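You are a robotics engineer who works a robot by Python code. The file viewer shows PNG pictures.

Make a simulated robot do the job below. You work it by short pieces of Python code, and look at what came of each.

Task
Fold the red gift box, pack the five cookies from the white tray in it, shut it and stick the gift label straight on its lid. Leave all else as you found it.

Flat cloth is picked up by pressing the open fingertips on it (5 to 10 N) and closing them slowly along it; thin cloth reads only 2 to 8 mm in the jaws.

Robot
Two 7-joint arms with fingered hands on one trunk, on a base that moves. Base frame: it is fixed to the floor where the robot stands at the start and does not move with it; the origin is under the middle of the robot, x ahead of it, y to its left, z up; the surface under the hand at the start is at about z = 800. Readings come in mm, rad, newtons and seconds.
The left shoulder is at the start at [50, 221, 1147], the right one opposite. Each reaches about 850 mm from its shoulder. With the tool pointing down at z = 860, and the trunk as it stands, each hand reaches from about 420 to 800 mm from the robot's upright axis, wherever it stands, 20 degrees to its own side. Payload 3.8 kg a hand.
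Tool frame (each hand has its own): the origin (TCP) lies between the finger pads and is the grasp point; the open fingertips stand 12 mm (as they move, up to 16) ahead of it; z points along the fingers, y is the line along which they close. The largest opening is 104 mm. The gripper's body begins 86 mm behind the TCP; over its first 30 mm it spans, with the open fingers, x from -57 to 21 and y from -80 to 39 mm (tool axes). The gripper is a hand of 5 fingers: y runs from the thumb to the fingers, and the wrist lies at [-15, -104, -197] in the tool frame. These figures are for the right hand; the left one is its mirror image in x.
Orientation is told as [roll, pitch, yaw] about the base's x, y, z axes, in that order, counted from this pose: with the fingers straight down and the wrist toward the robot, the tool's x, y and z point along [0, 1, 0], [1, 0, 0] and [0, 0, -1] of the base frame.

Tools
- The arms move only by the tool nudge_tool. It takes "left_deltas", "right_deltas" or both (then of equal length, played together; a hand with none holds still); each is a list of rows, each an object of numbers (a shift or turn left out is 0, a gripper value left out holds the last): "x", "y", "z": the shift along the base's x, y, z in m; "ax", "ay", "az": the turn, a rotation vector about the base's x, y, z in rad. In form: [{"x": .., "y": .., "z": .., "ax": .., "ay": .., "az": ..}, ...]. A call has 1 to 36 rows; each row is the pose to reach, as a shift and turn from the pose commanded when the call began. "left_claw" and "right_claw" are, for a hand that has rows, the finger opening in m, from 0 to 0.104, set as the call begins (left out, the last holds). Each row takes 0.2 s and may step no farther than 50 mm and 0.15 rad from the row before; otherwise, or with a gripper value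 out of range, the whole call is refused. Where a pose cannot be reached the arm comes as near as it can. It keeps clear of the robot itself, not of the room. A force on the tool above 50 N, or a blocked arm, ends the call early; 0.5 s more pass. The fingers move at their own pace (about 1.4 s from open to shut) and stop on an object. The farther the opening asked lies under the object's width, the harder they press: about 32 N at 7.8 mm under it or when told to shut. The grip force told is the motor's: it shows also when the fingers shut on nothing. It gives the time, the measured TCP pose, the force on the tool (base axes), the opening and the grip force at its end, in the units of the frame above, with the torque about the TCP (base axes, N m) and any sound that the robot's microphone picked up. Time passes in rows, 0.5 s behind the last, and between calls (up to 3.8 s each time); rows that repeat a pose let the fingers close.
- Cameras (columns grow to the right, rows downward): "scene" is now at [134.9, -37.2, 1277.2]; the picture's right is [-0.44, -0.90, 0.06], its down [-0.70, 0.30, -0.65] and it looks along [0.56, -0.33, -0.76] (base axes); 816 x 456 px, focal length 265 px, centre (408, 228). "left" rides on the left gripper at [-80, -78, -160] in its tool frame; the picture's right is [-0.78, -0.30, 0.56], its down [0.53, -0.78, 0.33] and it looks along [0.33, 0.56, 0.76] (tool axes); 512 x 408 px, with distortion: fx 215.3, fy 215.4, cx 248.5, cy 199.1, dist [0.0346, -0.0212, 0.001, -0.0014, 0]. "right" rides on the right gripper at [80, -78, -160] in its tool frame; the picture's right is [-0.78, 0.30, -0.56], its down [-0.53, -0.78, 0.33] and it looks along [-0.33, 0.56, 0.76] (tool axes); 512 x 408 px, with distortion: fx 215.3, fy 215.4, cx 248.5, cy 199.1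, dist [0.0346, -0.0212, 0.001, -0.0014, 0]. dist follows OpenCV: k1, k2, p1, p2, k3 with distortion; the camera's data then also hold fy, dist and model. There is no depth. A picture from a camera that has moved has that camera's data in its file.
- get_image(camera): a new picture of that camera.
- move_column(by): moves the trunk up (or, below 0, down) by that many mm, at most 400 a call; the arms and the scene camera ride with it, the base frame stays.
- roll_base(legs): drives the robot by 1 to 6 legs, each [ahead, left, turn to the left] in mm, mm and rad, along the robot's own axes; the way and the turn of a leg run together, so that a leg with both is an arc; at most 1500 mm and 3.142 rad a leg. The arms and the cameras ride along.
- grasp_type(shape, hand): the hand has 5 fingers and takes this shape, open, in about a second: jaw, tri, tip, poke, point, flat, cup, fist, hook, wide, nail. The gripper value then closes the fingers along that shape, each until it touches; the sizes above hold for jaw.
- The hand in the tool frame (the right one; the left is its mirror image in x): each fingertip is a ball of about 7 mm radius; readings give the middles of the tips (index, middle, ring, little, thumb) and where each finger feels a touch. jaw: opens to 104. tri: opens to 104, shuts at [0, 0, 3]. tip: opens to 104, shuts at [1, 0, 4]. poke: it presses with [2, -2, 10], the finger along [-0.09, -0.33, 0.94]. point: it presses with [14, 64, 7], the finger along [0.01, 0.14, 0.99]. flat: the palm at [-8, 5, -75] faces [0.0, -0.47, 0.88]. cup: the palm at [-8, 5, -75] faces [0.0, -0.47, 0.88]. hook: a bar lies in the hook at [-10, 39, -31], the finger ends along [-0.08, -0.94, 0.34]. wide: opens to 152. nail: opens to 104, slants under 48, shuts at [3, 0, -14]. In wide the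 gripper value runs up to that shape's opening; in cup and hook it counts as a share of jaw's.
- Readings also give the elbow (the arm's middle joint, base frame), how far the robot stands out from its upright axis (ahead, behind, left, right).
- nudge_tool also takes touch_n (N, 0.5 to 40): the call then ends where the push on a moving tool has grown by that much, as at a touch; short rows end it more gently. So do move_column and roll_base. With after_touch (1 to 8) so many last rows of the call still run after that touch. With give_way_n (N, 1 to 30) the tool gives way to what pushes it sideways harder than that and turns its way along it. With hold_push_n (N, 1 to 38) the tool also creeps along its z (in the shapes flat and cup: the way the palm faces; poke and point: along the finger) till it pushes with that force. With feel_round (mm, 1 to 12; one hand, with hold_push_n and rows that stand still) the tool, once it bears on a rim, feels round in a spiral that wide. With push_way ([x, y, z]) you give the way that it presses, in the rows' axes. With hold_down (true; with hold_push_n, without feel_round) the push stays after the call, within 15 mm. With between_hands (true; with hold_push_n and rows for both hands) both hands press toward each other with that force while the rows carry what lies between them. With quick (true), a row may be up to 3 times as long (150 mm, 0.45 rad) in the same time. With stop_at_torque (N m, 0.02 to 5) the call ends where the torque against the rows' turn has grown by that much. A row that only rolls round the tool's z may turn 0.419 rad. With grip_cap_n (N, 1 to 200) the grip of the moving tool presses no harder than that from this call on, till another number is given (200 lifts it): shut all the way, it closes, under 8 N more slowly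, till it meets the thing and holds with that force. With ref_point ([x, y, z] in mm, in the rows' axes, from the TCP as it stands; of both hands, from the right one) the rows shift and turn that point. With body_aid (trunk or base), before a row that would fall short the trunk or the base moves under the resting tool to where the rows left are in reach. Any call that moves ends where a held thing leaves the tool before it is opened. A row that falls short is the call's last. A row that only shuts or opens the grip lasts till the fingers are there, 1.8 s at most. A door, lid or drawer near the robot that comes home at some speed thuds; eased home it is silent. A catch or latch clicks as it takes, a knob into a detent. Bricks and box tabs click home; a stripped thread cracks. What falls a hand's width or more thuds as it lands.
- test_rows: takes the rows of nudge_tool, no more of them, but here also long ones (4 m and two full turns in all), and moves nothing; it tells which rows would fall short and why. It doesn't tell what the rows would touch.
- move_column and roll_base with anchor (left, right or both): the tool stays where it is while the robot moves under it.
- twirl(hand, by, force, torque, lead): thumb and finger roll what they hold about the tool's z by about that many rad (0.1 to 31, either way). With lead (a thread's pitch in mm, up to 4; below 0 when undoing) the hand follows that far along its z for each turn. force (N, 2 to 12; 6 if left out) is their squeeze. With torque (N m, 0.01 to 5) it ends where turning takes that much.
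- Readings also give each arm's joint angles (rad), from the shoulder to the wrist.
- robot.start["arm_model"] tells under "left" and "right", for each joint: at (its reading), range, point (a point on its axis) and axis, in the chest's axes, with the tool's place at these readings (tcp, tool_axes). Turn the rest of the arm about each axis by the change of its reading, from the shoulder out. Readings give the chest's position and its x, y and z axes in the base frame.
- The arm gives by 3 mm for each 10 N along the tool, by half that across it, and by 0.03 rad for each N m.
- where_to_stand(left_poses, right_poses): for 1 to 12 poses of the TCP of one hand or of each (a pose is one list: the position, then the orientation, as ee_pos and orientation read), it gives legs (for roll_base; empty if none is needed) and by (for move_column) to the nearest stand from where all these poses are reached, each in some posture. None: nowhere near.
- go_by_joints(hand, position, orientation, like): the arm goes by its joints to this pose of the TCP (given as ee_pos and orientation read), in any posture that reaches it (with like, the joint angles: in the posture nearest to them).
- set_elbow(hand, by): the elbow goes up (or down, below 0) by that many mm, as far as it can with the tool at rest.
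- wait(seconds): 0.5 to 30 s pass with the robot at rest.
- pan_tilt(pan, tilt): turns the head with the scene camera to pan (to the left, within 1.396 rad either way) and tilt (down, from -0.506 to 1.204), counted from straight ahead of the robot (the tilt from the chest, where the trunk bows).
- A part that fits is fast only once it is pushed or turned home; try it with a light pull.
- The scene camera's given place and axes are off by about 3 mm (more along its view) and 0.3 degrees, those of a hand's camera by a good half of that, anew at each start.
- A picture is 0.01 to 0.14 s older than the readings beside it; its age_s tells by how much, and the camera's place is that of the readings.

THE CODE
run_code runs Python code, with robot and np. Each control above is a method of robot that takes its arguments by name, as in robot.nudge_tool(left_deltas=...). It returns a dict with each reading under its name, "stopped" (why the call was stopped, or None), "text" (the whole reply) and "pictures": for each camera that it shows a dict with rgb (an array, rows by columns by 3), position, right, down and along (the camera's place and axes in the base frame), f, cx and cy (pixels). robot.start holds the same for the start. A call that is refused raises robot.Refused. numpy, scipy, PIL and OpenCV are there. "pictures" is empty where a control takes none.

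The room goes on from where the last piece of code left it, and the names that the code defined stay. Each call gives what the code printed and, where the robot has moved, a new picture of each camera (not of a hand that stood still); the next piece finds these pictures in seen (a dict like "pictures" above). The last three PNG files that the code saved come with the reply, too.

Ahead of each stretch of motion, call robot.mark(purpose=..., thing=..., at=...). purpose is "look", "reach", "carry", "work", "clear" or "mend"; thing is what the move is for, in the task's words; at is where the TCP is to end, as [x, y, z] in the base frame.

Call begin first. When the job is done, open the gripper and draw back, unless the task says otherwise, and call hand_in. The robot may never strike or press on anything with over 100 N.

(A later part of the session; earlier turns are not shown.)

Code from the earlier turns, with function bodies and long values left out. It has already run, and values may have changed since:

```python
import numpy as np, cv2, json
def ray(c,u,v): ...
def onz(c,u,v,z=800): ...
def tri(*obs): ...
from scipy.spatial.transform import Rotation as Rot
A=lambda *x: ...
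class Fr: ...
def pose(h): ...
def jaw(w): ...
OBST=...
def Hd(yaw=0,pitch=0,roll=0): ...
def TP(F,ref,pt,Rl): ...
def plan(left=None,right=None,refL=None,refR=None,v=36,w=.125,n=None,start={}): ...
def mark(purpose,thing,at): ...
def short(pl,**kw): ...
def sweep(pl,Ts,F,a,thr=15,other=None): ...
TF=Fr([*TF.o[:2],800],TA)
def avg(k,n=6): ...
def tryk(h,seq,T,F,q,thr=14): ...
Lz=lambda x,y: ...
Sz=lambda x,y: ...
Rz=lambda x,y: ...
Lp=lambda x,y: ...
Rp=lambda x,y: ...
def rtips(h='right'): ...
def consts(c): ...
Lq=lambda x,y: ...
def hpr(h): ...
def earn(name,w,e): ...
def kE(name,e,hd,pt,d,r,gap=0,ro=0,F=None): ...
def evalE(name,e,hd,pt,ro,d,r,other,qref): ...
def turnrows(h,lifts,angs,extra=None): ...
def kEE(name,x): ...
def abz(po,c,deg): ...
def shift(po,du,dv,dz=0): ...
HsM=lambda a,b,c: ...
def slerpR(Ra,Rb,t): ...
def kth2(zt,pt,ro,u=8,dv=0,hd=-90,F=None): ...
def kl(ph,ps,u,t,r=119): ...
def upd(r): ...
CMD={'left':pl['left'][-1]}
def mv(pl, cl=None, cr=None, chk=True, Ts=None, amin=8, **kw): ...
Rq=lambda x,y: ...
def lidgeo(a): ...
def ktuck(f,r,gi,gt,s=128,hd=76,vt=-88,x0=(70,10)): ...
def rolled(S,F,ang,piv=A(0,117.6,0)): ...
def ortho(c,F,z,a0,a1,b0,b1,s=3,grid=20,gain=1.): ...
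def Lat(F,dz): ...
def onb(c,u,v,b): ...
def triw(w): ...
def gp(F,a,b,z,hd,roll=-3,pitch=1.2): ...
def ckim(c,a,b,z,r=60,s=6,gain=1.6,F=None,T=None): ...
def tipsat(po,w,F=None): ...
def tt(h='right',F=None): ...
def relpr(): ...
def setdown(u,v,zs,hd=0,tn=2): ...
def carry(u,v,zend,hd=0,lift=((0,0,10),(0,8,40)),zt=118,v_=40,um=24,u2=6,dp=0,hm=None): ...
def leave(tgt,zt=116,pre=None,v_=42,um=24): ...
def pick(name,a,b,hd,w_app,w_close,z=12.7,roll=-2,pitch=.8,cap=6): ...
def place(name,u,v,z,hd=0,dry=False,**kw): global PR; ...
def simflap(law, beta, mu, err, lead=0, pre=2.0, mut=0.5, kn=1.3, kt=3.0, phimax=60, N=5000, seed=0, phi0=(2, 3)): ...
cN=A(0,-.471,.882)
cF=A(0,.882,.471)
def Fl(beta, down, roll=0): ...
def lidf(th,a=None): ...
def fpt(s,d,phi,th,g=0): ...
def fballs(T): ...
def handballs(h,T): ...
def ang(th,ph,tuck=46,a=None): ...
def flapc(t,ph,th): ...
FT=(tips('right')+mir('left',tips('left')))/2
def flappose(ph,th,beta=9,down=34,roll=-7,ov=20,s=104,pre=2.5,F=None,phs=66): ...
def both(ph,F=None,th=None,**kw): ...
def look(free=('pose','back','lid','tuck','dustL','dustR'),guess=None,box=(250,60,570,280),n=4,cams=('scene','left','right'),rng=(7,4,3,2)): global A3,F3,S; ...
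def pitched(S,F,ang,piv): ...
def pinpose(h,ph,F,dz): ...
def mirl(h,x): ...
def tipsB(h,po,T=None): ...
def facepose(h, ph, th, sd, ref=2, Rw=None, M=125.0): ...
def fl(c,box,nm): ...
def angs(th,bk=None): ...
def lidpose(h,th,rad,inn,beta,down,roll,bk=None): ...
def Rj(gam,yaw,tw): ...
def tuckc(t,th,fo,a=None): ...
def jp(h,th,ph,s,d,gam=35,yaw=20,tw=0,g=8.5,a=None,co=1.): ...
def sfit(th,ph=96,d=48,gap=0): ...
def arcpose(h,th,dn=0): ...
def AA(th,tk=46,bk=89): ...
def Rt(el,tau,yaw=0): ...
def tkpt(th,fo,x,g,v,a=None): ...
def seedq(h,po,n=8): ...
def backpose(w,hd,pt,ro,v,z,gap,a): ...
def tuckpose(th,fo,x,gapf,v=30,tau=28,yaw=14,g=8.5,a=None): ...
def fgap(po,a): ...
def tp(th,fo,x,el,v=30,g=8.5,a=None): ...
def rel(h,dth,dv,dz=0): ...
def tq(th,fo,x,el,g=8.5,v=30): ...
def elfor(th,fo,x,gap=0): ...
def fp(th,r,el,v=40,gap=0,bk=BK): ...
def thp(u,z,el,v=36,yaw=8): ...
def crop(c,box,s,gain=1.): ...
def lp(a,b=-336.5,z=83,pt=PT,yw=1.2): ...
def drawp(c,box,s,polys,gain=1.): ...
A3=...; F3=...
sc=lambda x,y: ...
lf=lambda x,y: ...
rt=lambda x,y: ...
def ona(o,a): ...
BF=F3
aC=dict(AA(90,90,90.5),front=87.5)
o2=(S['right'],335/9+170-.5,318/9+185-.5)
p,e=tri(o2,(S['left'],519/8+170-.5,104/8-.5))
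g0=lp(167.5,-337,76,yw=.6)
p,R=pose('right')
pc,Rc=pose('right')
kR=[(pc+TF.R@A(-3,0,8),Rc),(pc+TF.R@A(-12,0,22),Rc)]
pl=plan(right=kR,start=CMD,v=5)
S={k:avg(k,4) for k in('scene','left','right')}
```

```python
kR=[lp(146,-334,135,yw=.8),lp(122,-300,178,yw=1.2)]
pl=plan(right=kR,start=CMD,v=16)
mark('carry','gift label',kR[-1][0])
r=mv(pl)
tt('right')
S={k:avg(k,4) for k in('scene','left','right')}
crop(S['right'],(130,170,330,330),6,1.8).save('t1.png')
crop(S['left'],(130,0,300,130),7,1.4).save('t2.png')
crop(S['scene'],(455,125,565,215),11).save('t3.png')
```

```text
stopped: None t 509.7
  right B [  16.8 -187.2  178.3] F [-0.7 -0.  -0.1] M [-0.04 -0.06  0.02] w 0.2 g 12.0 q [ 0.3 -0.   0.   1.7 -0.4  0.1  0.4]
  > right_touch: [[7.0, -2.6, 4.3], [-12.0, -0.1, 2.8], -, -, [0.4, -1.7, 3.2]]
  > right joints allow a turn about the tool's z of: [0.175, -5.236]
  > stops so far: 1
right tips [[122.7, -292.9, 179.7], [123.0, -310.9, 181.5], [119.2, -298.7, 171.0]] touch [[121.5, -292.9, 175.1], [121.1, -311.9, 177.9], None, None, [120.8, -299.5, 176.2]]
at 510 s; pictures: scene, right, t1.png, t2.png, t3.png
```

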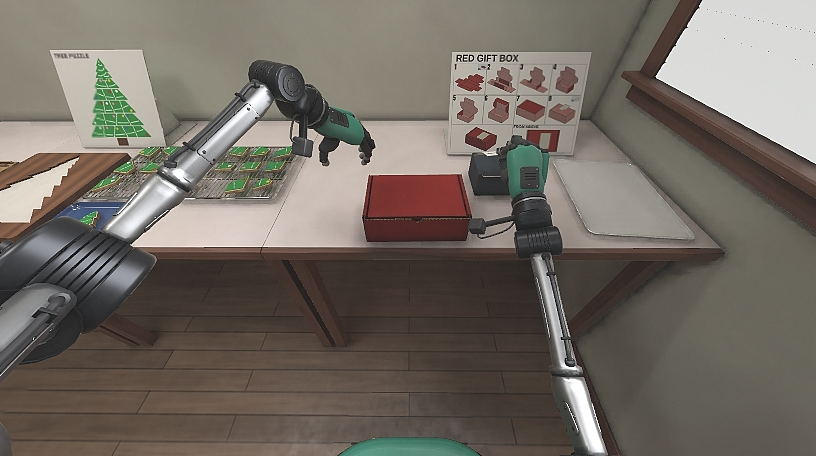

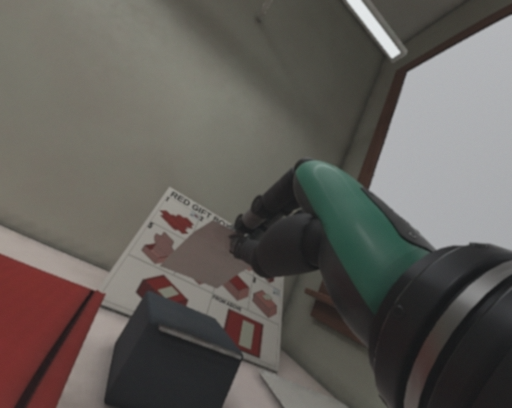

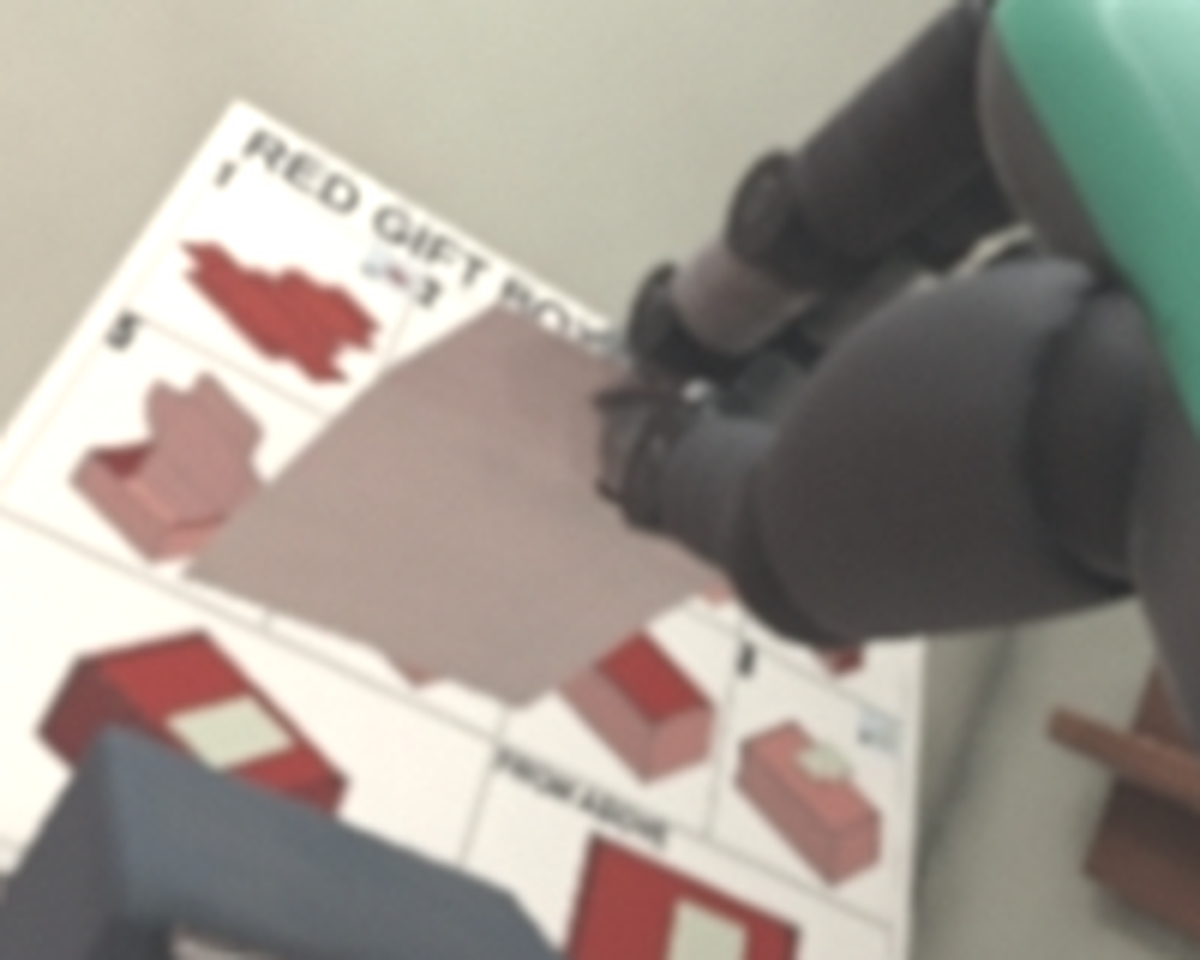

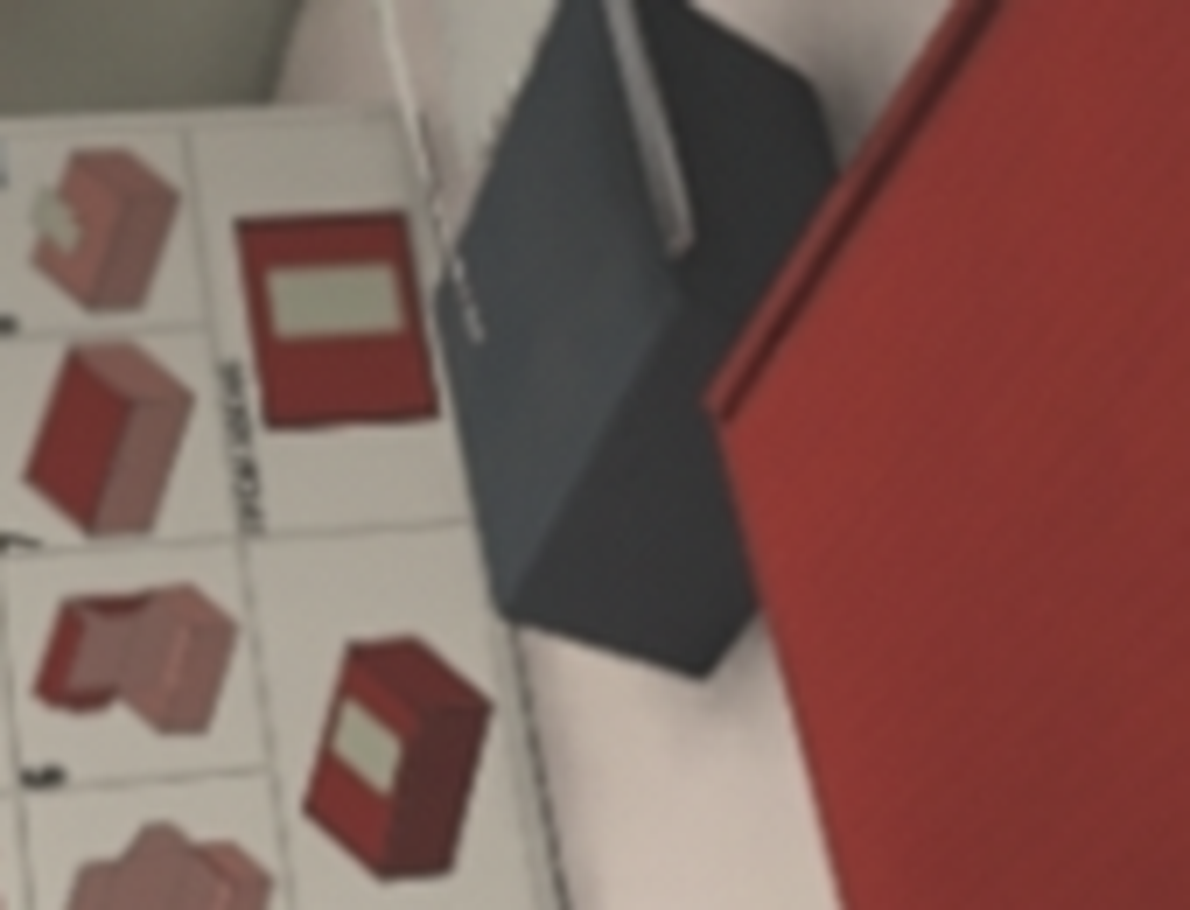

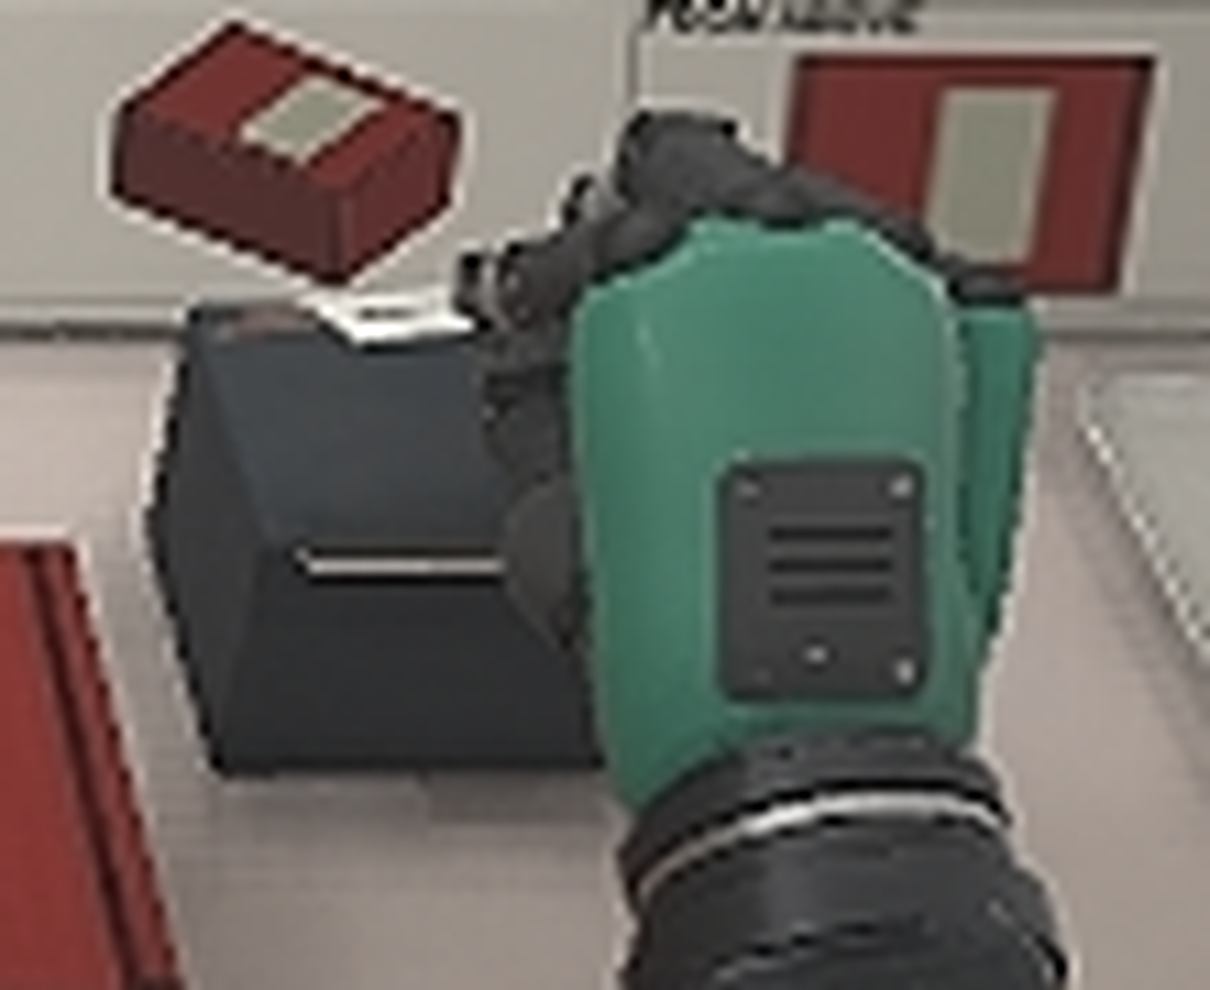

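```python
rt=lambda x,y:(S['right'],x/6+130-.5,y/6+170-.5)
lf=lambda x,y:(S['left'],x/7+130-.5,y/7-.5)
sc=lambda x,y:(S['scene'],x/11+455-.5,y/11+125-.5)
p,R=pose('right')
for n,obs in dict(farL=[rt(183,577),lf(482,342)],farL3=[rt(183,577),lf(482,342),sc(205,345)],nearL=[rt(500,305),sc(352,345)]).items():
    q,e=tri(*obs);print(n,TF.l(q).round(1),np.round(e,1),'tool',(R.T@(q-p)).round(1))
qL=tri(rt(183,577),lf(482,342))[0]
o,d=ray(*rt(520,708))
for W in (72,75,78):
    b=d@(o-qL);t=-b+np.array([-1,1])*np.sqrt(max(b*b-((o-qL)@(o-qL)-W*W),0));print(W,[TF.l(o+d*x).round(1) for x in t])
print(TF.l(p+R@A(0,-2,3.3)))
```

```text
farL [ 201.5 -260.7  121.9] [0.2 0.2] tool [ 38.  -30.3  96.7]
farL3 [ 201.9 -260.6  122.1] [0.2 0.6 0.7] tool [ 38. -30.  97.]
nearL [ 111.  -264.1  178.5] [0.2 0.2] tool [35.9 -2.2 -6.4]
72 [array([ 148.8, -308.8,  131.7]), array([ 204.8, -332.5,  126.2])]
75 [array([ 142.8, -306.2,  132.3]), array([ 210.8, -335. ,  125.7])]
78 [array([ 137.5, -304. ,  132.8]), array([ 216.1, -337.2,  125.1])]
[ 120.82932188 -299.90695449  175.93263825]
at 510 s; pictures: none, as the robot has not moved
```

```python
p,R=pose('right')
wdir=TF.R@A(-.068,1,-.055);wdir/=np.linalg.norm(wdir)
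wT=R.T@wdir;print('width axis in tool',wT.round(3))
PIN=A(0,-2,3.3)
farT=R.T@(TF.w(A(201.7,-260.7,122))-p)-37*wT;print('far mid in tool',farT.round(1))
def Rlab(pt,wT):
    # hand turned so that the label's width axis lies along the box's v
    Rn=Hd(0,pt,0);a=Rn@wT;ax=np.cross(a,A(0,1,0));return Rot.from_rotvec(ax/np.linalg.norm(ax)*np.arcsin(np.linalg.norm(ax))).as_matrix()@Rn
hov=TP(BF,farT,A(55,-17.5,85.5+14),Rlab(73,wT))
print(BF.l(hov[0]+hov[1]@PIN).round(1))
k1=TP(BF,farT,A(75,-110,120),Rlab(73,wT))
pl=plan(right=[k1,hov],start=CMD,v=22)
print(short(pl),sweep(pl,{'right':jaw(0)},BF,aC,thr=30))
q=seedq('right',hov)
for pt in (73,66,60):
  for z in (120,115):
    po=TP(BF,PIN,A(-36,-17.5,z),Rlab(pt,wT));tryk('right',[((pt,z),po,aC)],jaw(0),BF,q,20)
```

```text
width axis in tool [ 0.997 -0.068 -0.035]
far mid in tool [  1.1 -27.6  98.1]
[-28.2 -17.  151.7]
N=10 every row is in reach {'hands': (109, 'l2', 'i2', 9)}
(73, 120) [ 0.1 -0.3 -0.3  1.7  0.6  0.4 -0.9] e 0 0.0 mg 0.14 wr 464 elb [-480. -230.   70.] {'front:t1': 14, 'front:t2': 14, 'lid:t1': 17, 'lid:t2': 15, 'tuck:t1': 17, 'tuck:t2': 15}
(73, 115) [ 0.1 -0.3 -0.3  1.6  0.6  0.4 -0.9] e 0 0.0 mg 0.15 wr 467 elb [-480. -240.   70.] {'front:t1': 10, 'front:t2': 10, 'lid:t1': 14, 'lid:t2': 10, 'tuck:t1': 14, 'tuck:t2': 10}
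(66, 120) [ 0.  -0.4 -0.3  1.7  0.9  0.2 -1.3] e 0 0.0 mg 0.04 wr 446 elb [-490. -210.   80.] {'lid:t2': 20, 'tuck:t2': 20}
(66, 115) [ 0.  -0.4 -0.3  1.7  0.9  0.2 -1.2] e 0 0.0 mg 0.05 wr 449 elb [-480. -210.   80.] {'front:t1': 17, 'front:t2': 15, 'lid:t1': 20, 'lid:t2': 15, 'tuck:t1': 20, 'tuck:t2': 15}
(60, 120) [ 0.1 -0.3 -0.3  1.8  1.7  0.3 -2. ] e 0 0.0 mg 0.09 wr 433 elb [-480. -220.   80.] {}
(60, 115) [ 0.1 -0.3 -0.3  1.8  1.6  0.3 -2. ] e 0 0.0 mg 0.09 wr 436 elb [-480. -220.   80.] {'lid:t2': 17, 'tuck:t2': 19}
at 510 s; pictures: scene
```

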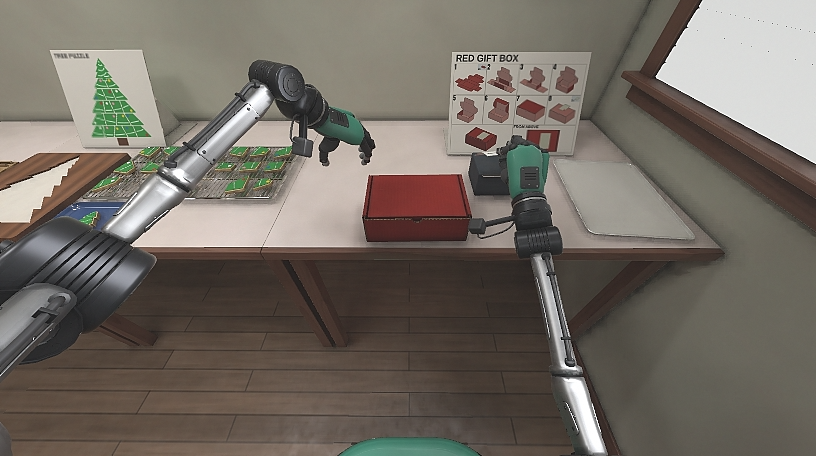

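```python
land=TP(BF,PIN,A(-37,-17.5,116),Rlab(71,wT));wd=(land[0]+BF.R@A(-45,0,0),land[1])
pt_=plan(right=[k1,hov,land,wd],start=CMD,v=22);s=short(pt_);print(s)
if 'every row' in s:
    mark('carry','gift label',hov[0])
    r=mv(pl)
    tt('right',BF)
    S={k:avg(k,6) for k in('scene','left','right')}
    crop(S['right'],(130,170,330,330),6,1.6).save('t1.png')
    crop(S['left'],(200,0,450,220),5,1.3).save('t2.png')
    crop(S['scene'],(355,150,485,250),10).save('t3.png')
```

```text
N=13 every row is in reach
stopped: None t 513.9
  right B [-30.7 -19.4 153.8] F [ 0.7 -0.1 -0.4] M [0.03 0.01 0.02] w 0.2 g 12.3 q [ 0.4  0.2 -0.7  1.7  1.6  0.8 -1.4]
  > right_touch: [[5.8, -1.7, 4.1], [-9.5, -1.8, 2.8], -, -, [1.1, -2.1, 3.0]]
  > right joints allow a turn about the tool's z of: [0.873, -1.396]
  > stops so far: 1
  off right [ 0.1 -2.3 -0.8] 0.3
right tips [[-25.8, -13.1, 156.1], [-27.7, -30.4, 155.8], [-30.6, -17.1, 146.4]] touch [[-26.9, -13.6, 151.3], [-29.0, -28.8, 150.8], None, None, [-28.3, -18.2, 151.0]]
at 514 s; pictures: scene, right, t1.png, t2.png, t3.png
```

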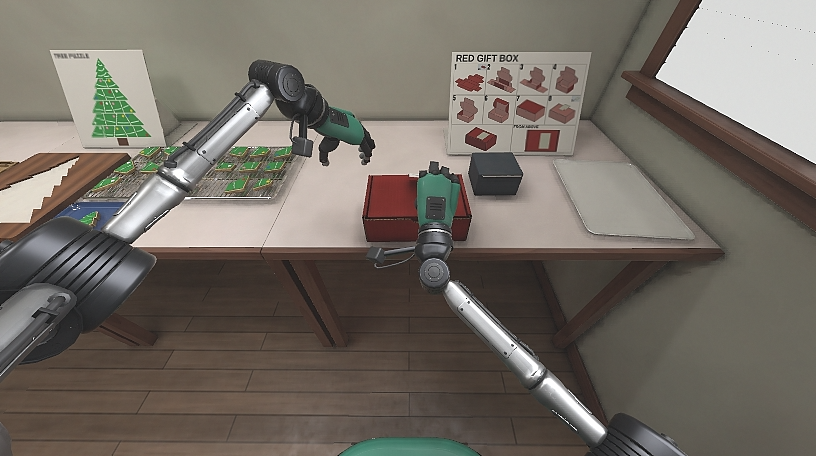

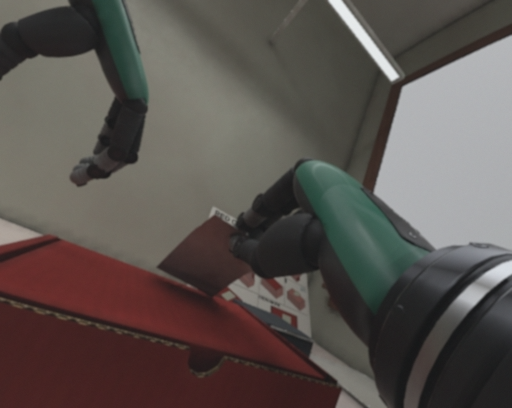

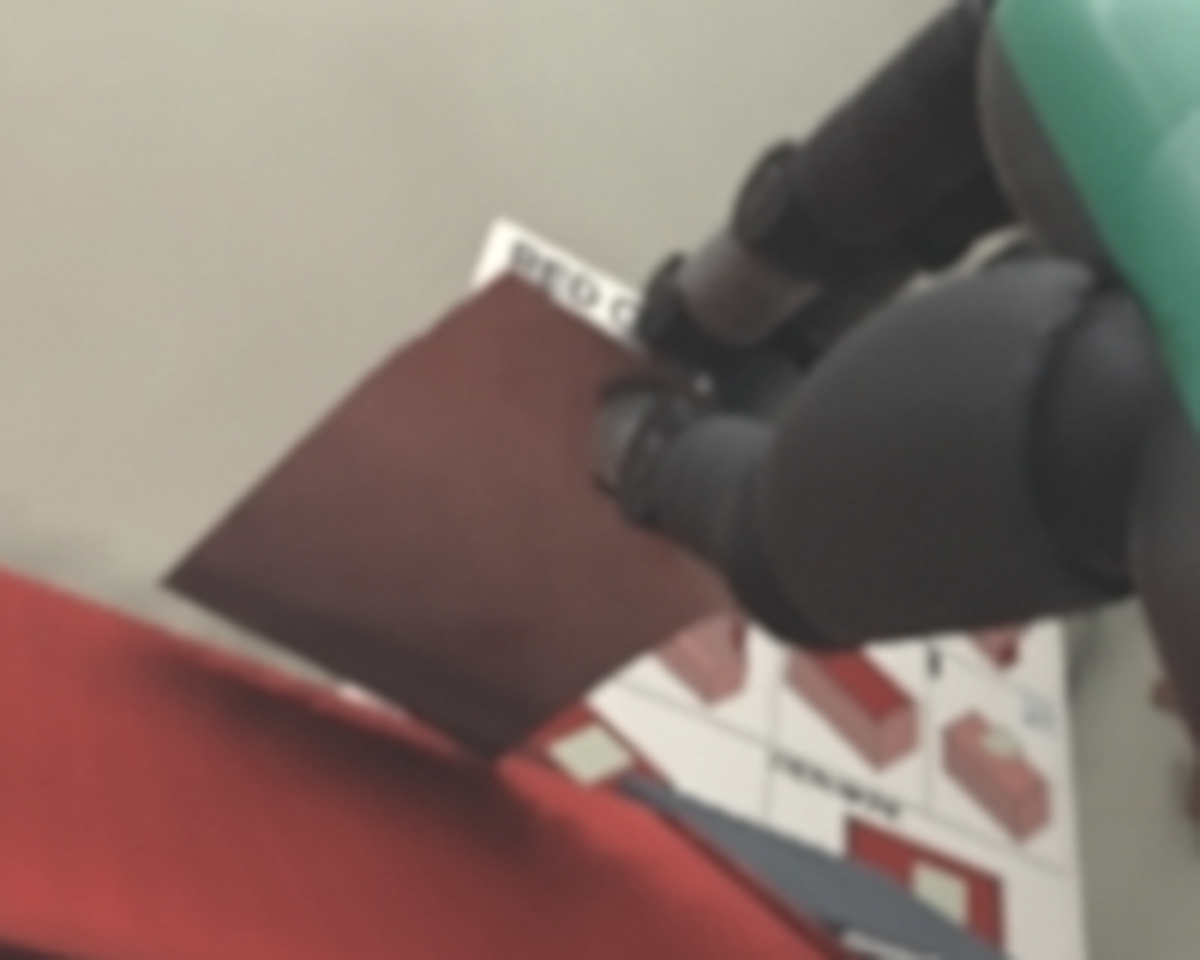

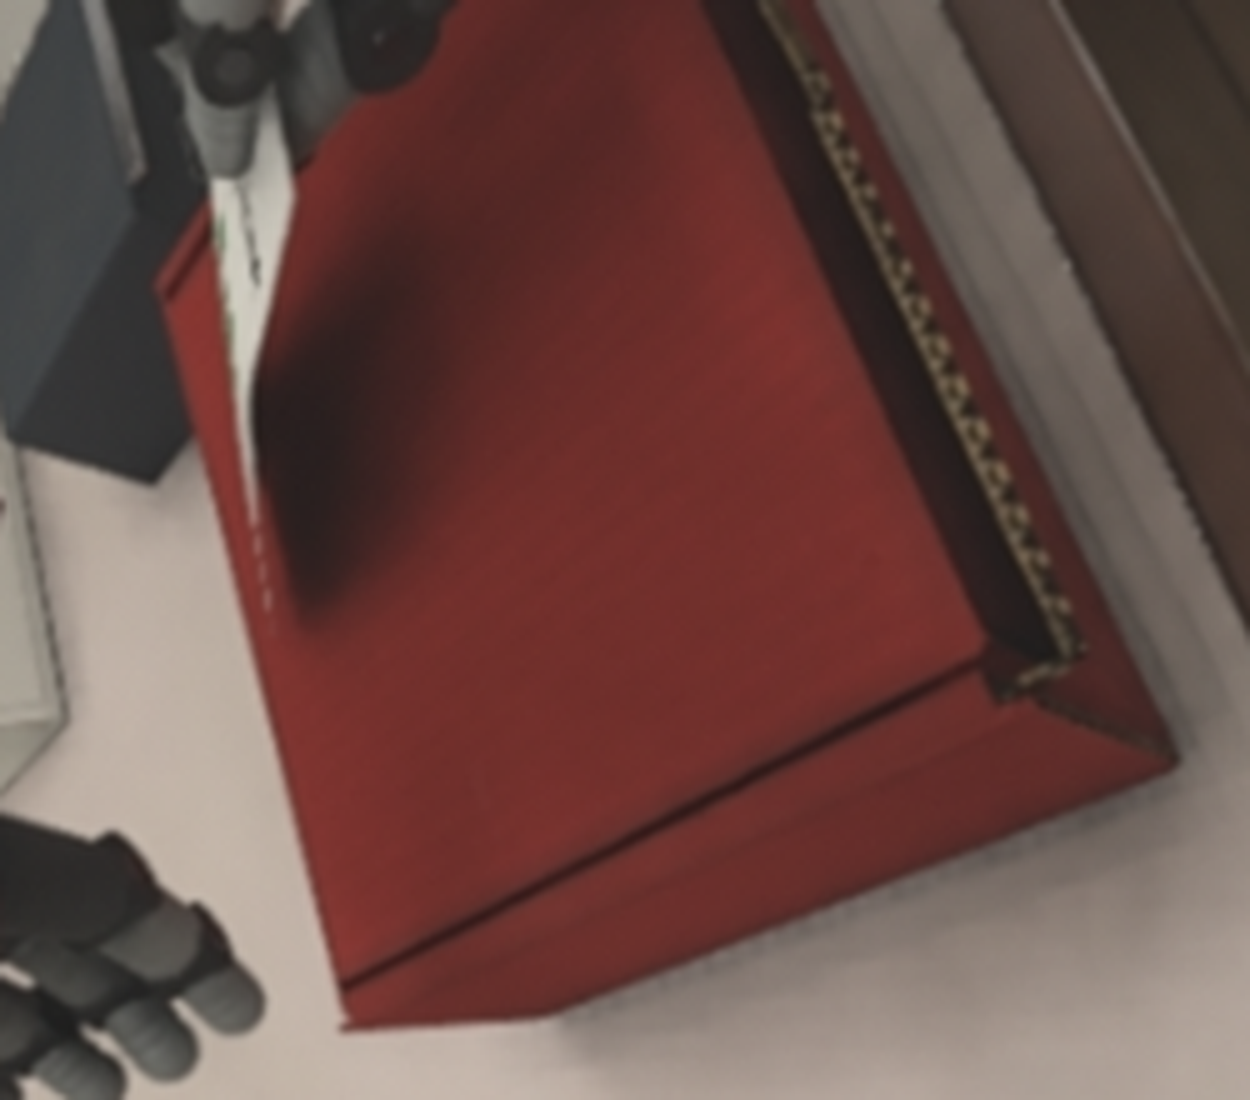

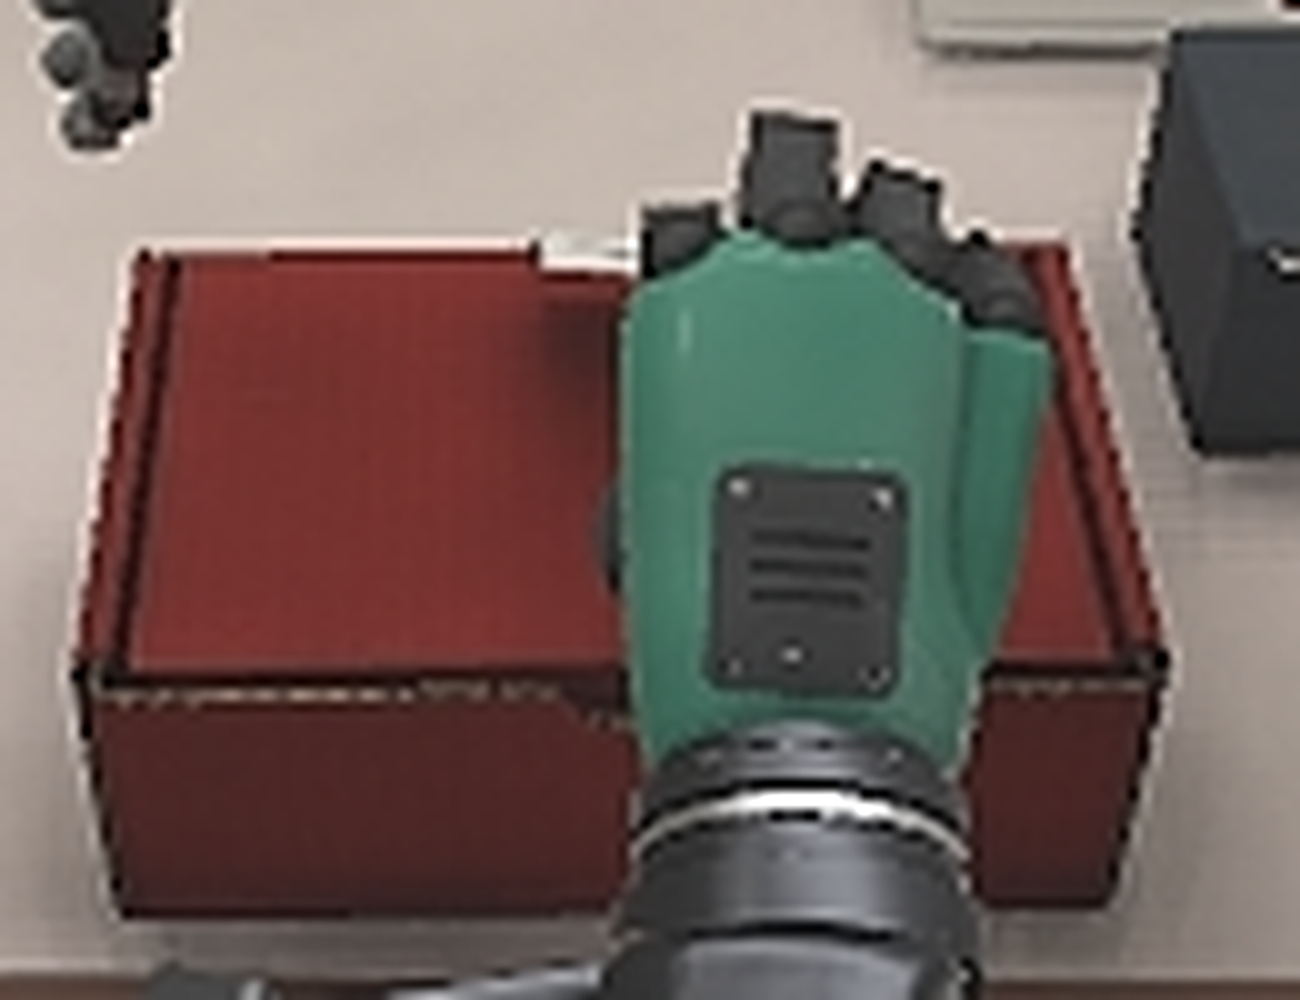

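```python
rt=lambda x,y:(S['right'],x/6+130-.5,y/6+170-.5)
lf=lambda x,y:(S['left'],x/5+200-.5,y/5-.5)
sc=lambda x,y:(S['scene'],x/10+355-.5,y/10+150-.5)
p,R=pose('right');Q={}
for n,obs in dict(farL=[rt(160,582),lf(275,640)],farL2=[rt(160,582),lf(272,612)],nearL=[rt(513,272),lf(295,197)],nearL3=[rt(513,272),lf(295,197),sc(543,270)]).items():
    q,e=tri(*obs);Q[n]=q;print(n,BF.l(q).round(1),np.round(e,1),'tool',(R.T@(q-p)).round(1))
o,d=ray(*rt(497,764))
for W in (73,75,77):
    qL=Q['farL'];b=d@(o-qL);t=-b+np.sqrt(max(b*b-((o-qL)@(o-qL)-W*W),0));print(W,BF.l(o+d*t).round(1))
# far edge must lie in the left camera's edge-on plane
o1,d1=ray(*lf(275,640));o2,d2=ray(*lf(250,490));n=np.cross(d1,d2);t=(o1-o)@n/(d@n);print('farR by plane',BF.l(o+d*t).round(1),np.linalg.norm(o+d*t-Q['farL']))
# lid corners seen by the same cameras
for nm,obs in dict(lidBL=[lf(343,985),sc(178,258)],lidFL=[lf(985,645),sc(128,668)]).items():
    q,e=tri(*obs);print(nm,BF.l(q).round(1),np.round(e,1))
for c,pts in((lf,[(343,985),(168,295),(985,645),(700,0)]),(sc,[(180,258),(1030,250),(128,668),(1115,655)]),(rt,[(0,566),(300,675),(600,782)])):
    print([BF.l(onz(*c(*q),885.5)).round(1).tolist()[:2] for q in pts])
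crop(S['left'],(225,20,285,140),9,1.5).save('t1.png')
```

```text
farL [52.9 21.2 96.3] [0.4 0.4] tool [ 41.8 -33.7  95.1]
farL2 [47.4 20.1 98.8] [3.2 3.2] tool [ 40.5 -32.8  89.2]
nearL [-37.7  17.9 160. ] [1.4 1.4] tool [37.1  1.5 -9.8]
nearL3 [-37.2  17.8 160.3] [1.5 1.4 0.7] tool [37.   1.9 -9.5]
73 [ 45.9 -51.1  88.8]
75 [ 50.3 -53.3  88.1]
77 [ 54.3 -55.3  87.4]
farR by plane [ 52.6 -54.5  87.7] 76.15069005381471
lidBL [ 70.1 108.4  88.5] [0.7 0.7]
lidFL [-77.4 109.1  86.7] [0.4 0.4]
[[72.7, 107.6], [69.5, -114.0], [-77.2, 108.9], [-79.3, -24.6]]
[[76.0, 108.4], [74.6, -110.9], [-75.3, 109.1], [-76.0, -106.8]]
[[81.7, 43.1], [85.2, -20.0], [94.7, -102.9]]
at 514 s; pictures: t1.png
```

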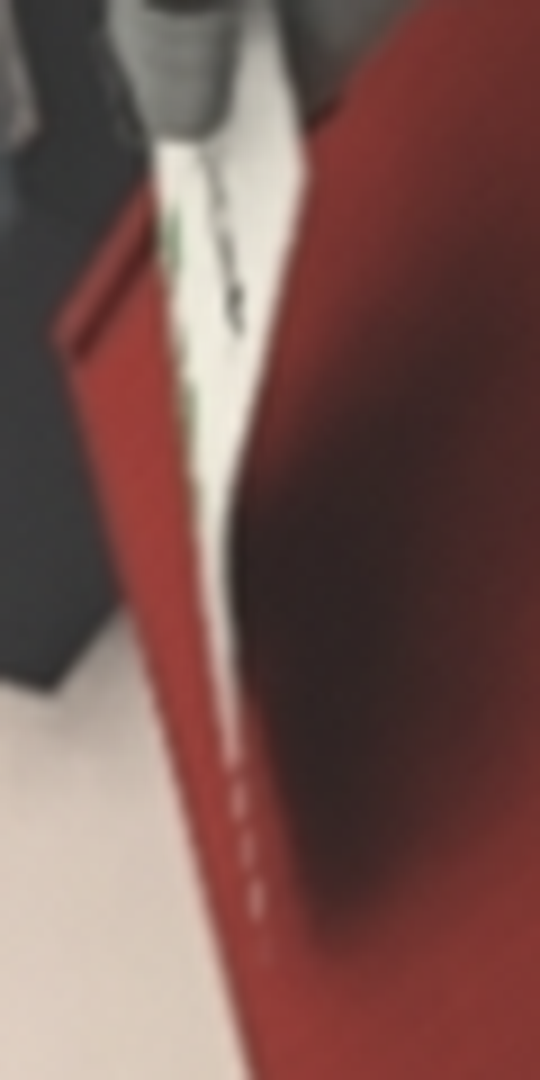

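```python
wdir=BF.R@A(2.4,75.5,8.6);wdir/=np.linalg.norm(wdir);wT=R.T@wdir
farT=R.T@(BF.w(A(52.0,-16.4,92))-p)
Rn=BF.R.T@R;a_=Rn@wT;ax=np.cross(a_,A(0,1,0));Rn=Rot.from_rotvec(ax/np.linalg.norm(ax)*np.arcsin(np.linalg.norm(ax))).as_matrix()@Rn
hov=TP(BF,farT,A(54,-17.5,94),Rn)
print(BF.l(hov[0]+hov[1]@PIN).round(1),wT.round(3))
CMD['right']=(p,R)
pl=plan(right=[hov],start=CMD,n=4);pl['right'].append(hov)
mark('carry','gift label',hov[0])
r=mv(pl)
tt('right',BF)
S={k:avg(k,6) for k in('scene','left','right')}
crop(S['right'],(130,170,330,330),6,1.6).save('t1.png')
crop(S['left'],(200,0,450,220),5,1.3).save('t2.png')
crop(S['scene'],(355,150,485,250),10).save('t3.png')
```

```text
[-26.  -16.3 153. ] [ 0.998  0.053 -0.037]
stopped: None t 515.0
  right B [-29.  -14.5 157.8] F [0.7 0.  0.1] M [ 0.03  0.01 -0.02] w 0.2 g 12.0 q [ 0.4  0.2 -0.7  1.7  1.6  0.7 -1.5]
  > right_touch: [[6.4, -0.6, 4.3], [-11.3, -1.9, 2.5], -, -, [1.3, -1.8, 3.3]]
  > right joints allow a turn about the tool's z of: [1.047, -1.222]
  > stops so far: 1
  off right [-0.4  1.5  1.9] 0.3
right tips [[-24.3, -7.9, 159.4], [-23.7, -25.1, 160.0], [-28.4, -13.6, 149.7]] touch [[-25.0, -8.3, 155.6], [-27.4, -26.0, 155.9], None, None, [-26.4, -13.4, 155.0]]
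at 515 s; pictures: scene, right, t1.png, t2.png, t3.png
```

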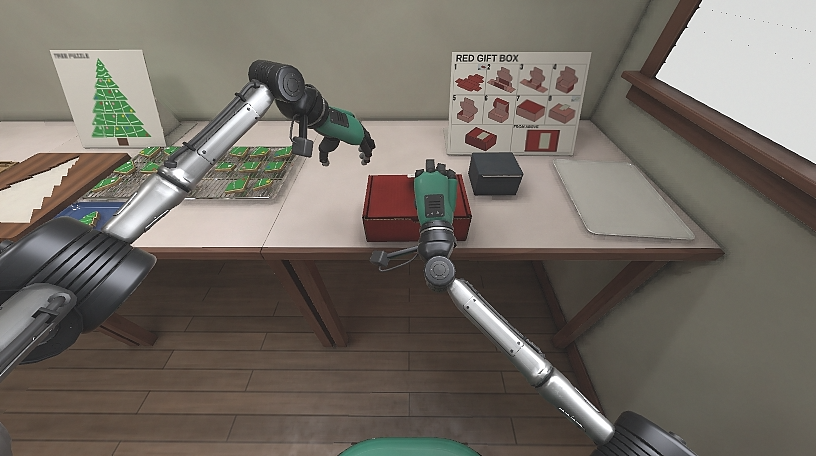

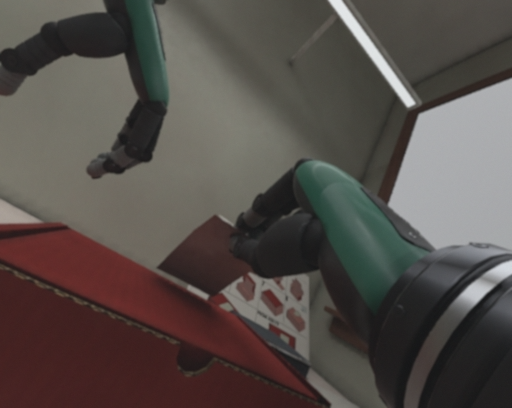

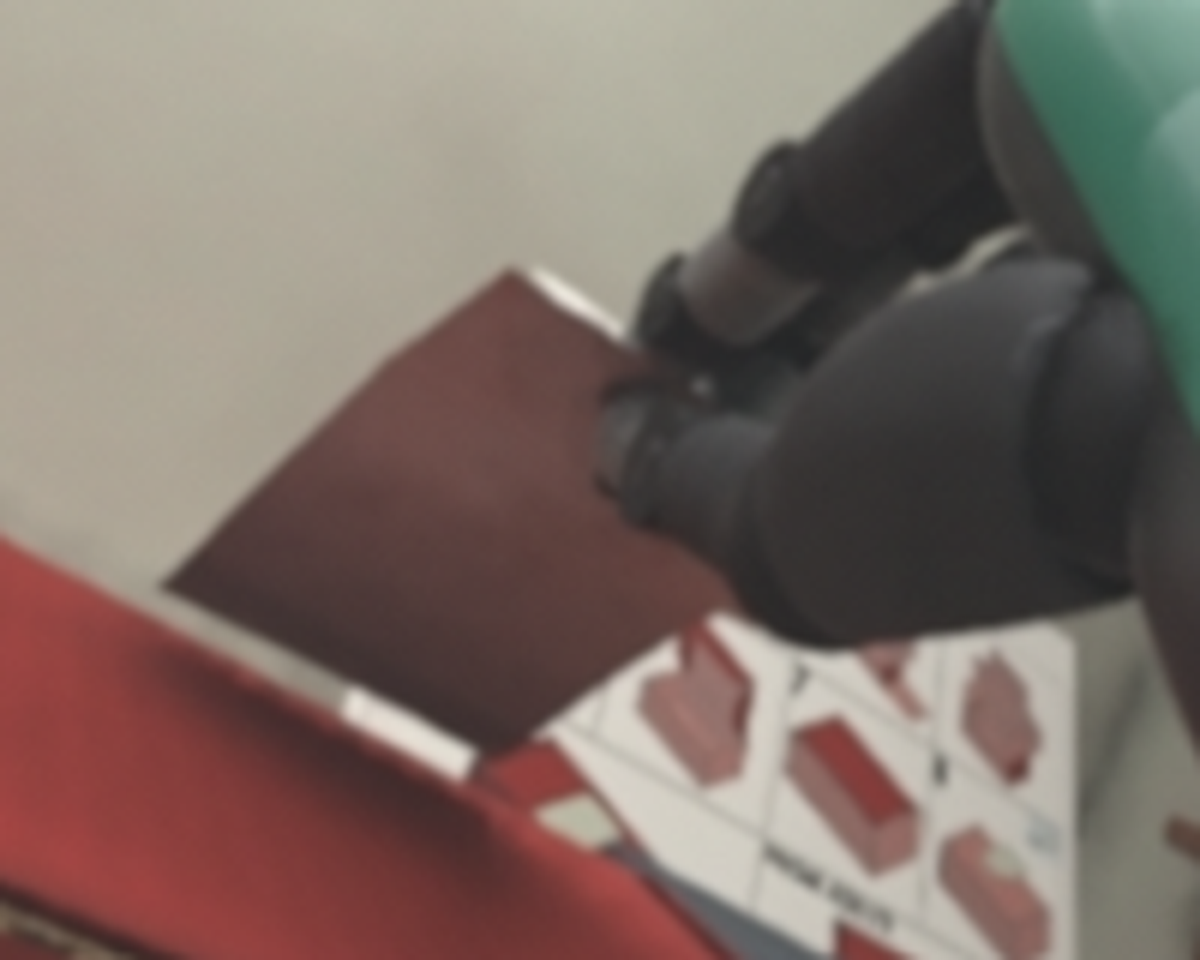

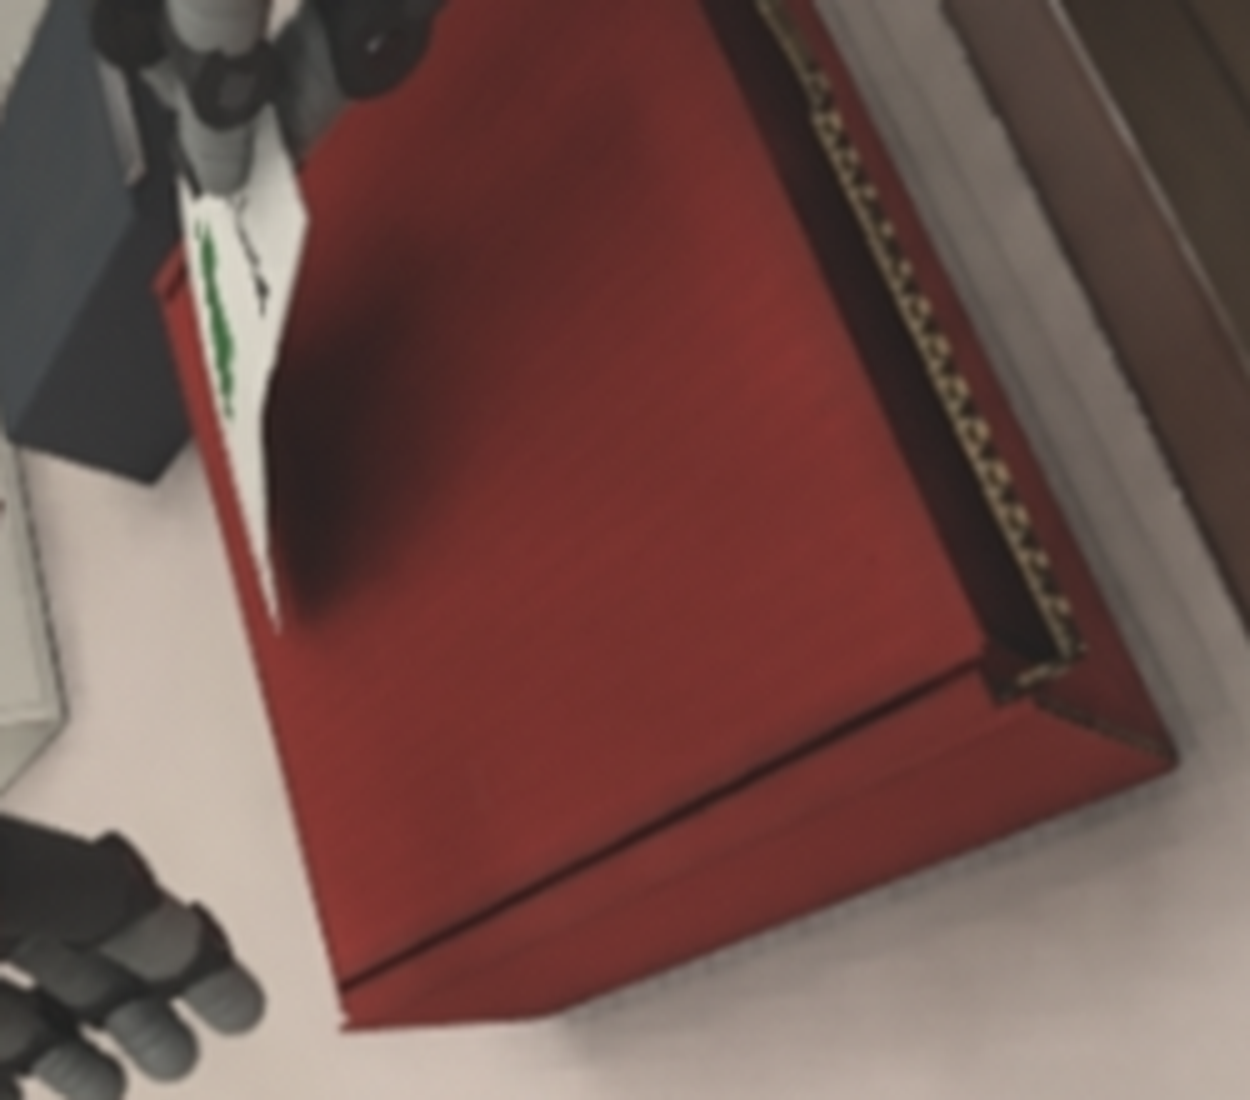

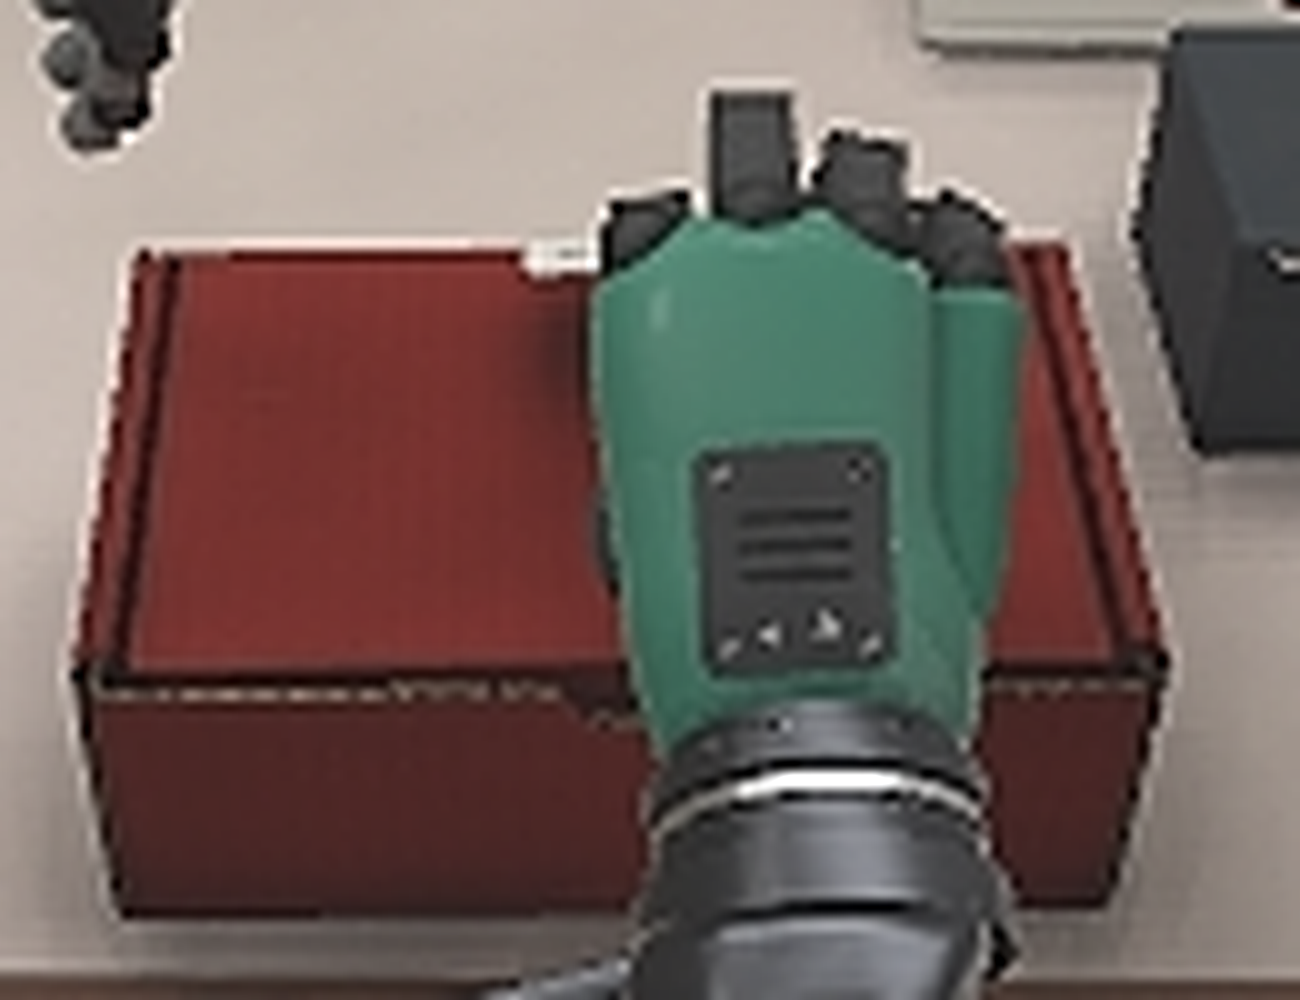

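```python
p,R=pose('right');Q={}
for n,obs in dict(farL=[rt(160,586),lf(282,642)],nearL=[rt(513,268),lf(308,215)],nearL3=[rt(513,268),lf(308,215),sc(527,274)],j1=[rt(388,358),lf(279,350)],j2=[rt(292,452),lf(264,430)]).items():
    q,e=tri(*obs);Q[n]=q;print(n,BF.l(q).round(1),np.round(e,1),'tool',(R.T@(q-p)).round(1))
o,d=ray(*rt(494,768))
o1,d1=ray(*lf(282,642));o2,d2=ray(*lf(232,470));n=np.cross(d1,d2);t=(o1-o)@n/(d@n);print('farR by plane',BF.l(o+d*t).round(1),np.linalg.norm(o+d*t-Q['farL']))
for W in (74,76):
    qL=Q['farL'];b=d@(o-qL);t=-b+np.sqrt(max(b*b-((o-qL)@(o-qL)-W*W),0));print(W,BF.l(o+d*t).round(1))
print(BF.l(p+R@PIN))
print(np.round(FT,0),cN,cF)
```

```text
farL [52.6 21.  94.6] [0.2 0.2] tool [ 40.9 -34.7  95.1]
nearL [-38.8  22.6 159.7] [1.4 1.4] tool [ 36.8   0.9 -11.3]
nearL3 [-38.   21.8 159.8] [1.8 1.3 0.9] tool [ 36.    1.2 -10.5]
j1 [-15.5  22.4 145.3] [4.2 4.2] tool [37.9 -6.1 15.2]
j2 [  4.4  19.6 130.1] [7.5 7.5] tool [ 36.3 -14.9  38.7]
farR by plane [ 54.1 -54.5  94.5] 75.59024551859044
74 [ 50.8 -52.9  94.9]
76 [ 54.9 -54.9  94.4]
[-26.44590029 -14.74925449 154.93195126]
[[ 12.  96. -25.]
 [-11. 106. -19.]
 [-32.  98. -24.]
 [-55.  75. -36.]
 [ 41.  56. -47.]] [ 0.    -0.471  0.882] [0.    0.882 0.471]
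at 515 s; pictures: none, as the robot has not moved
```

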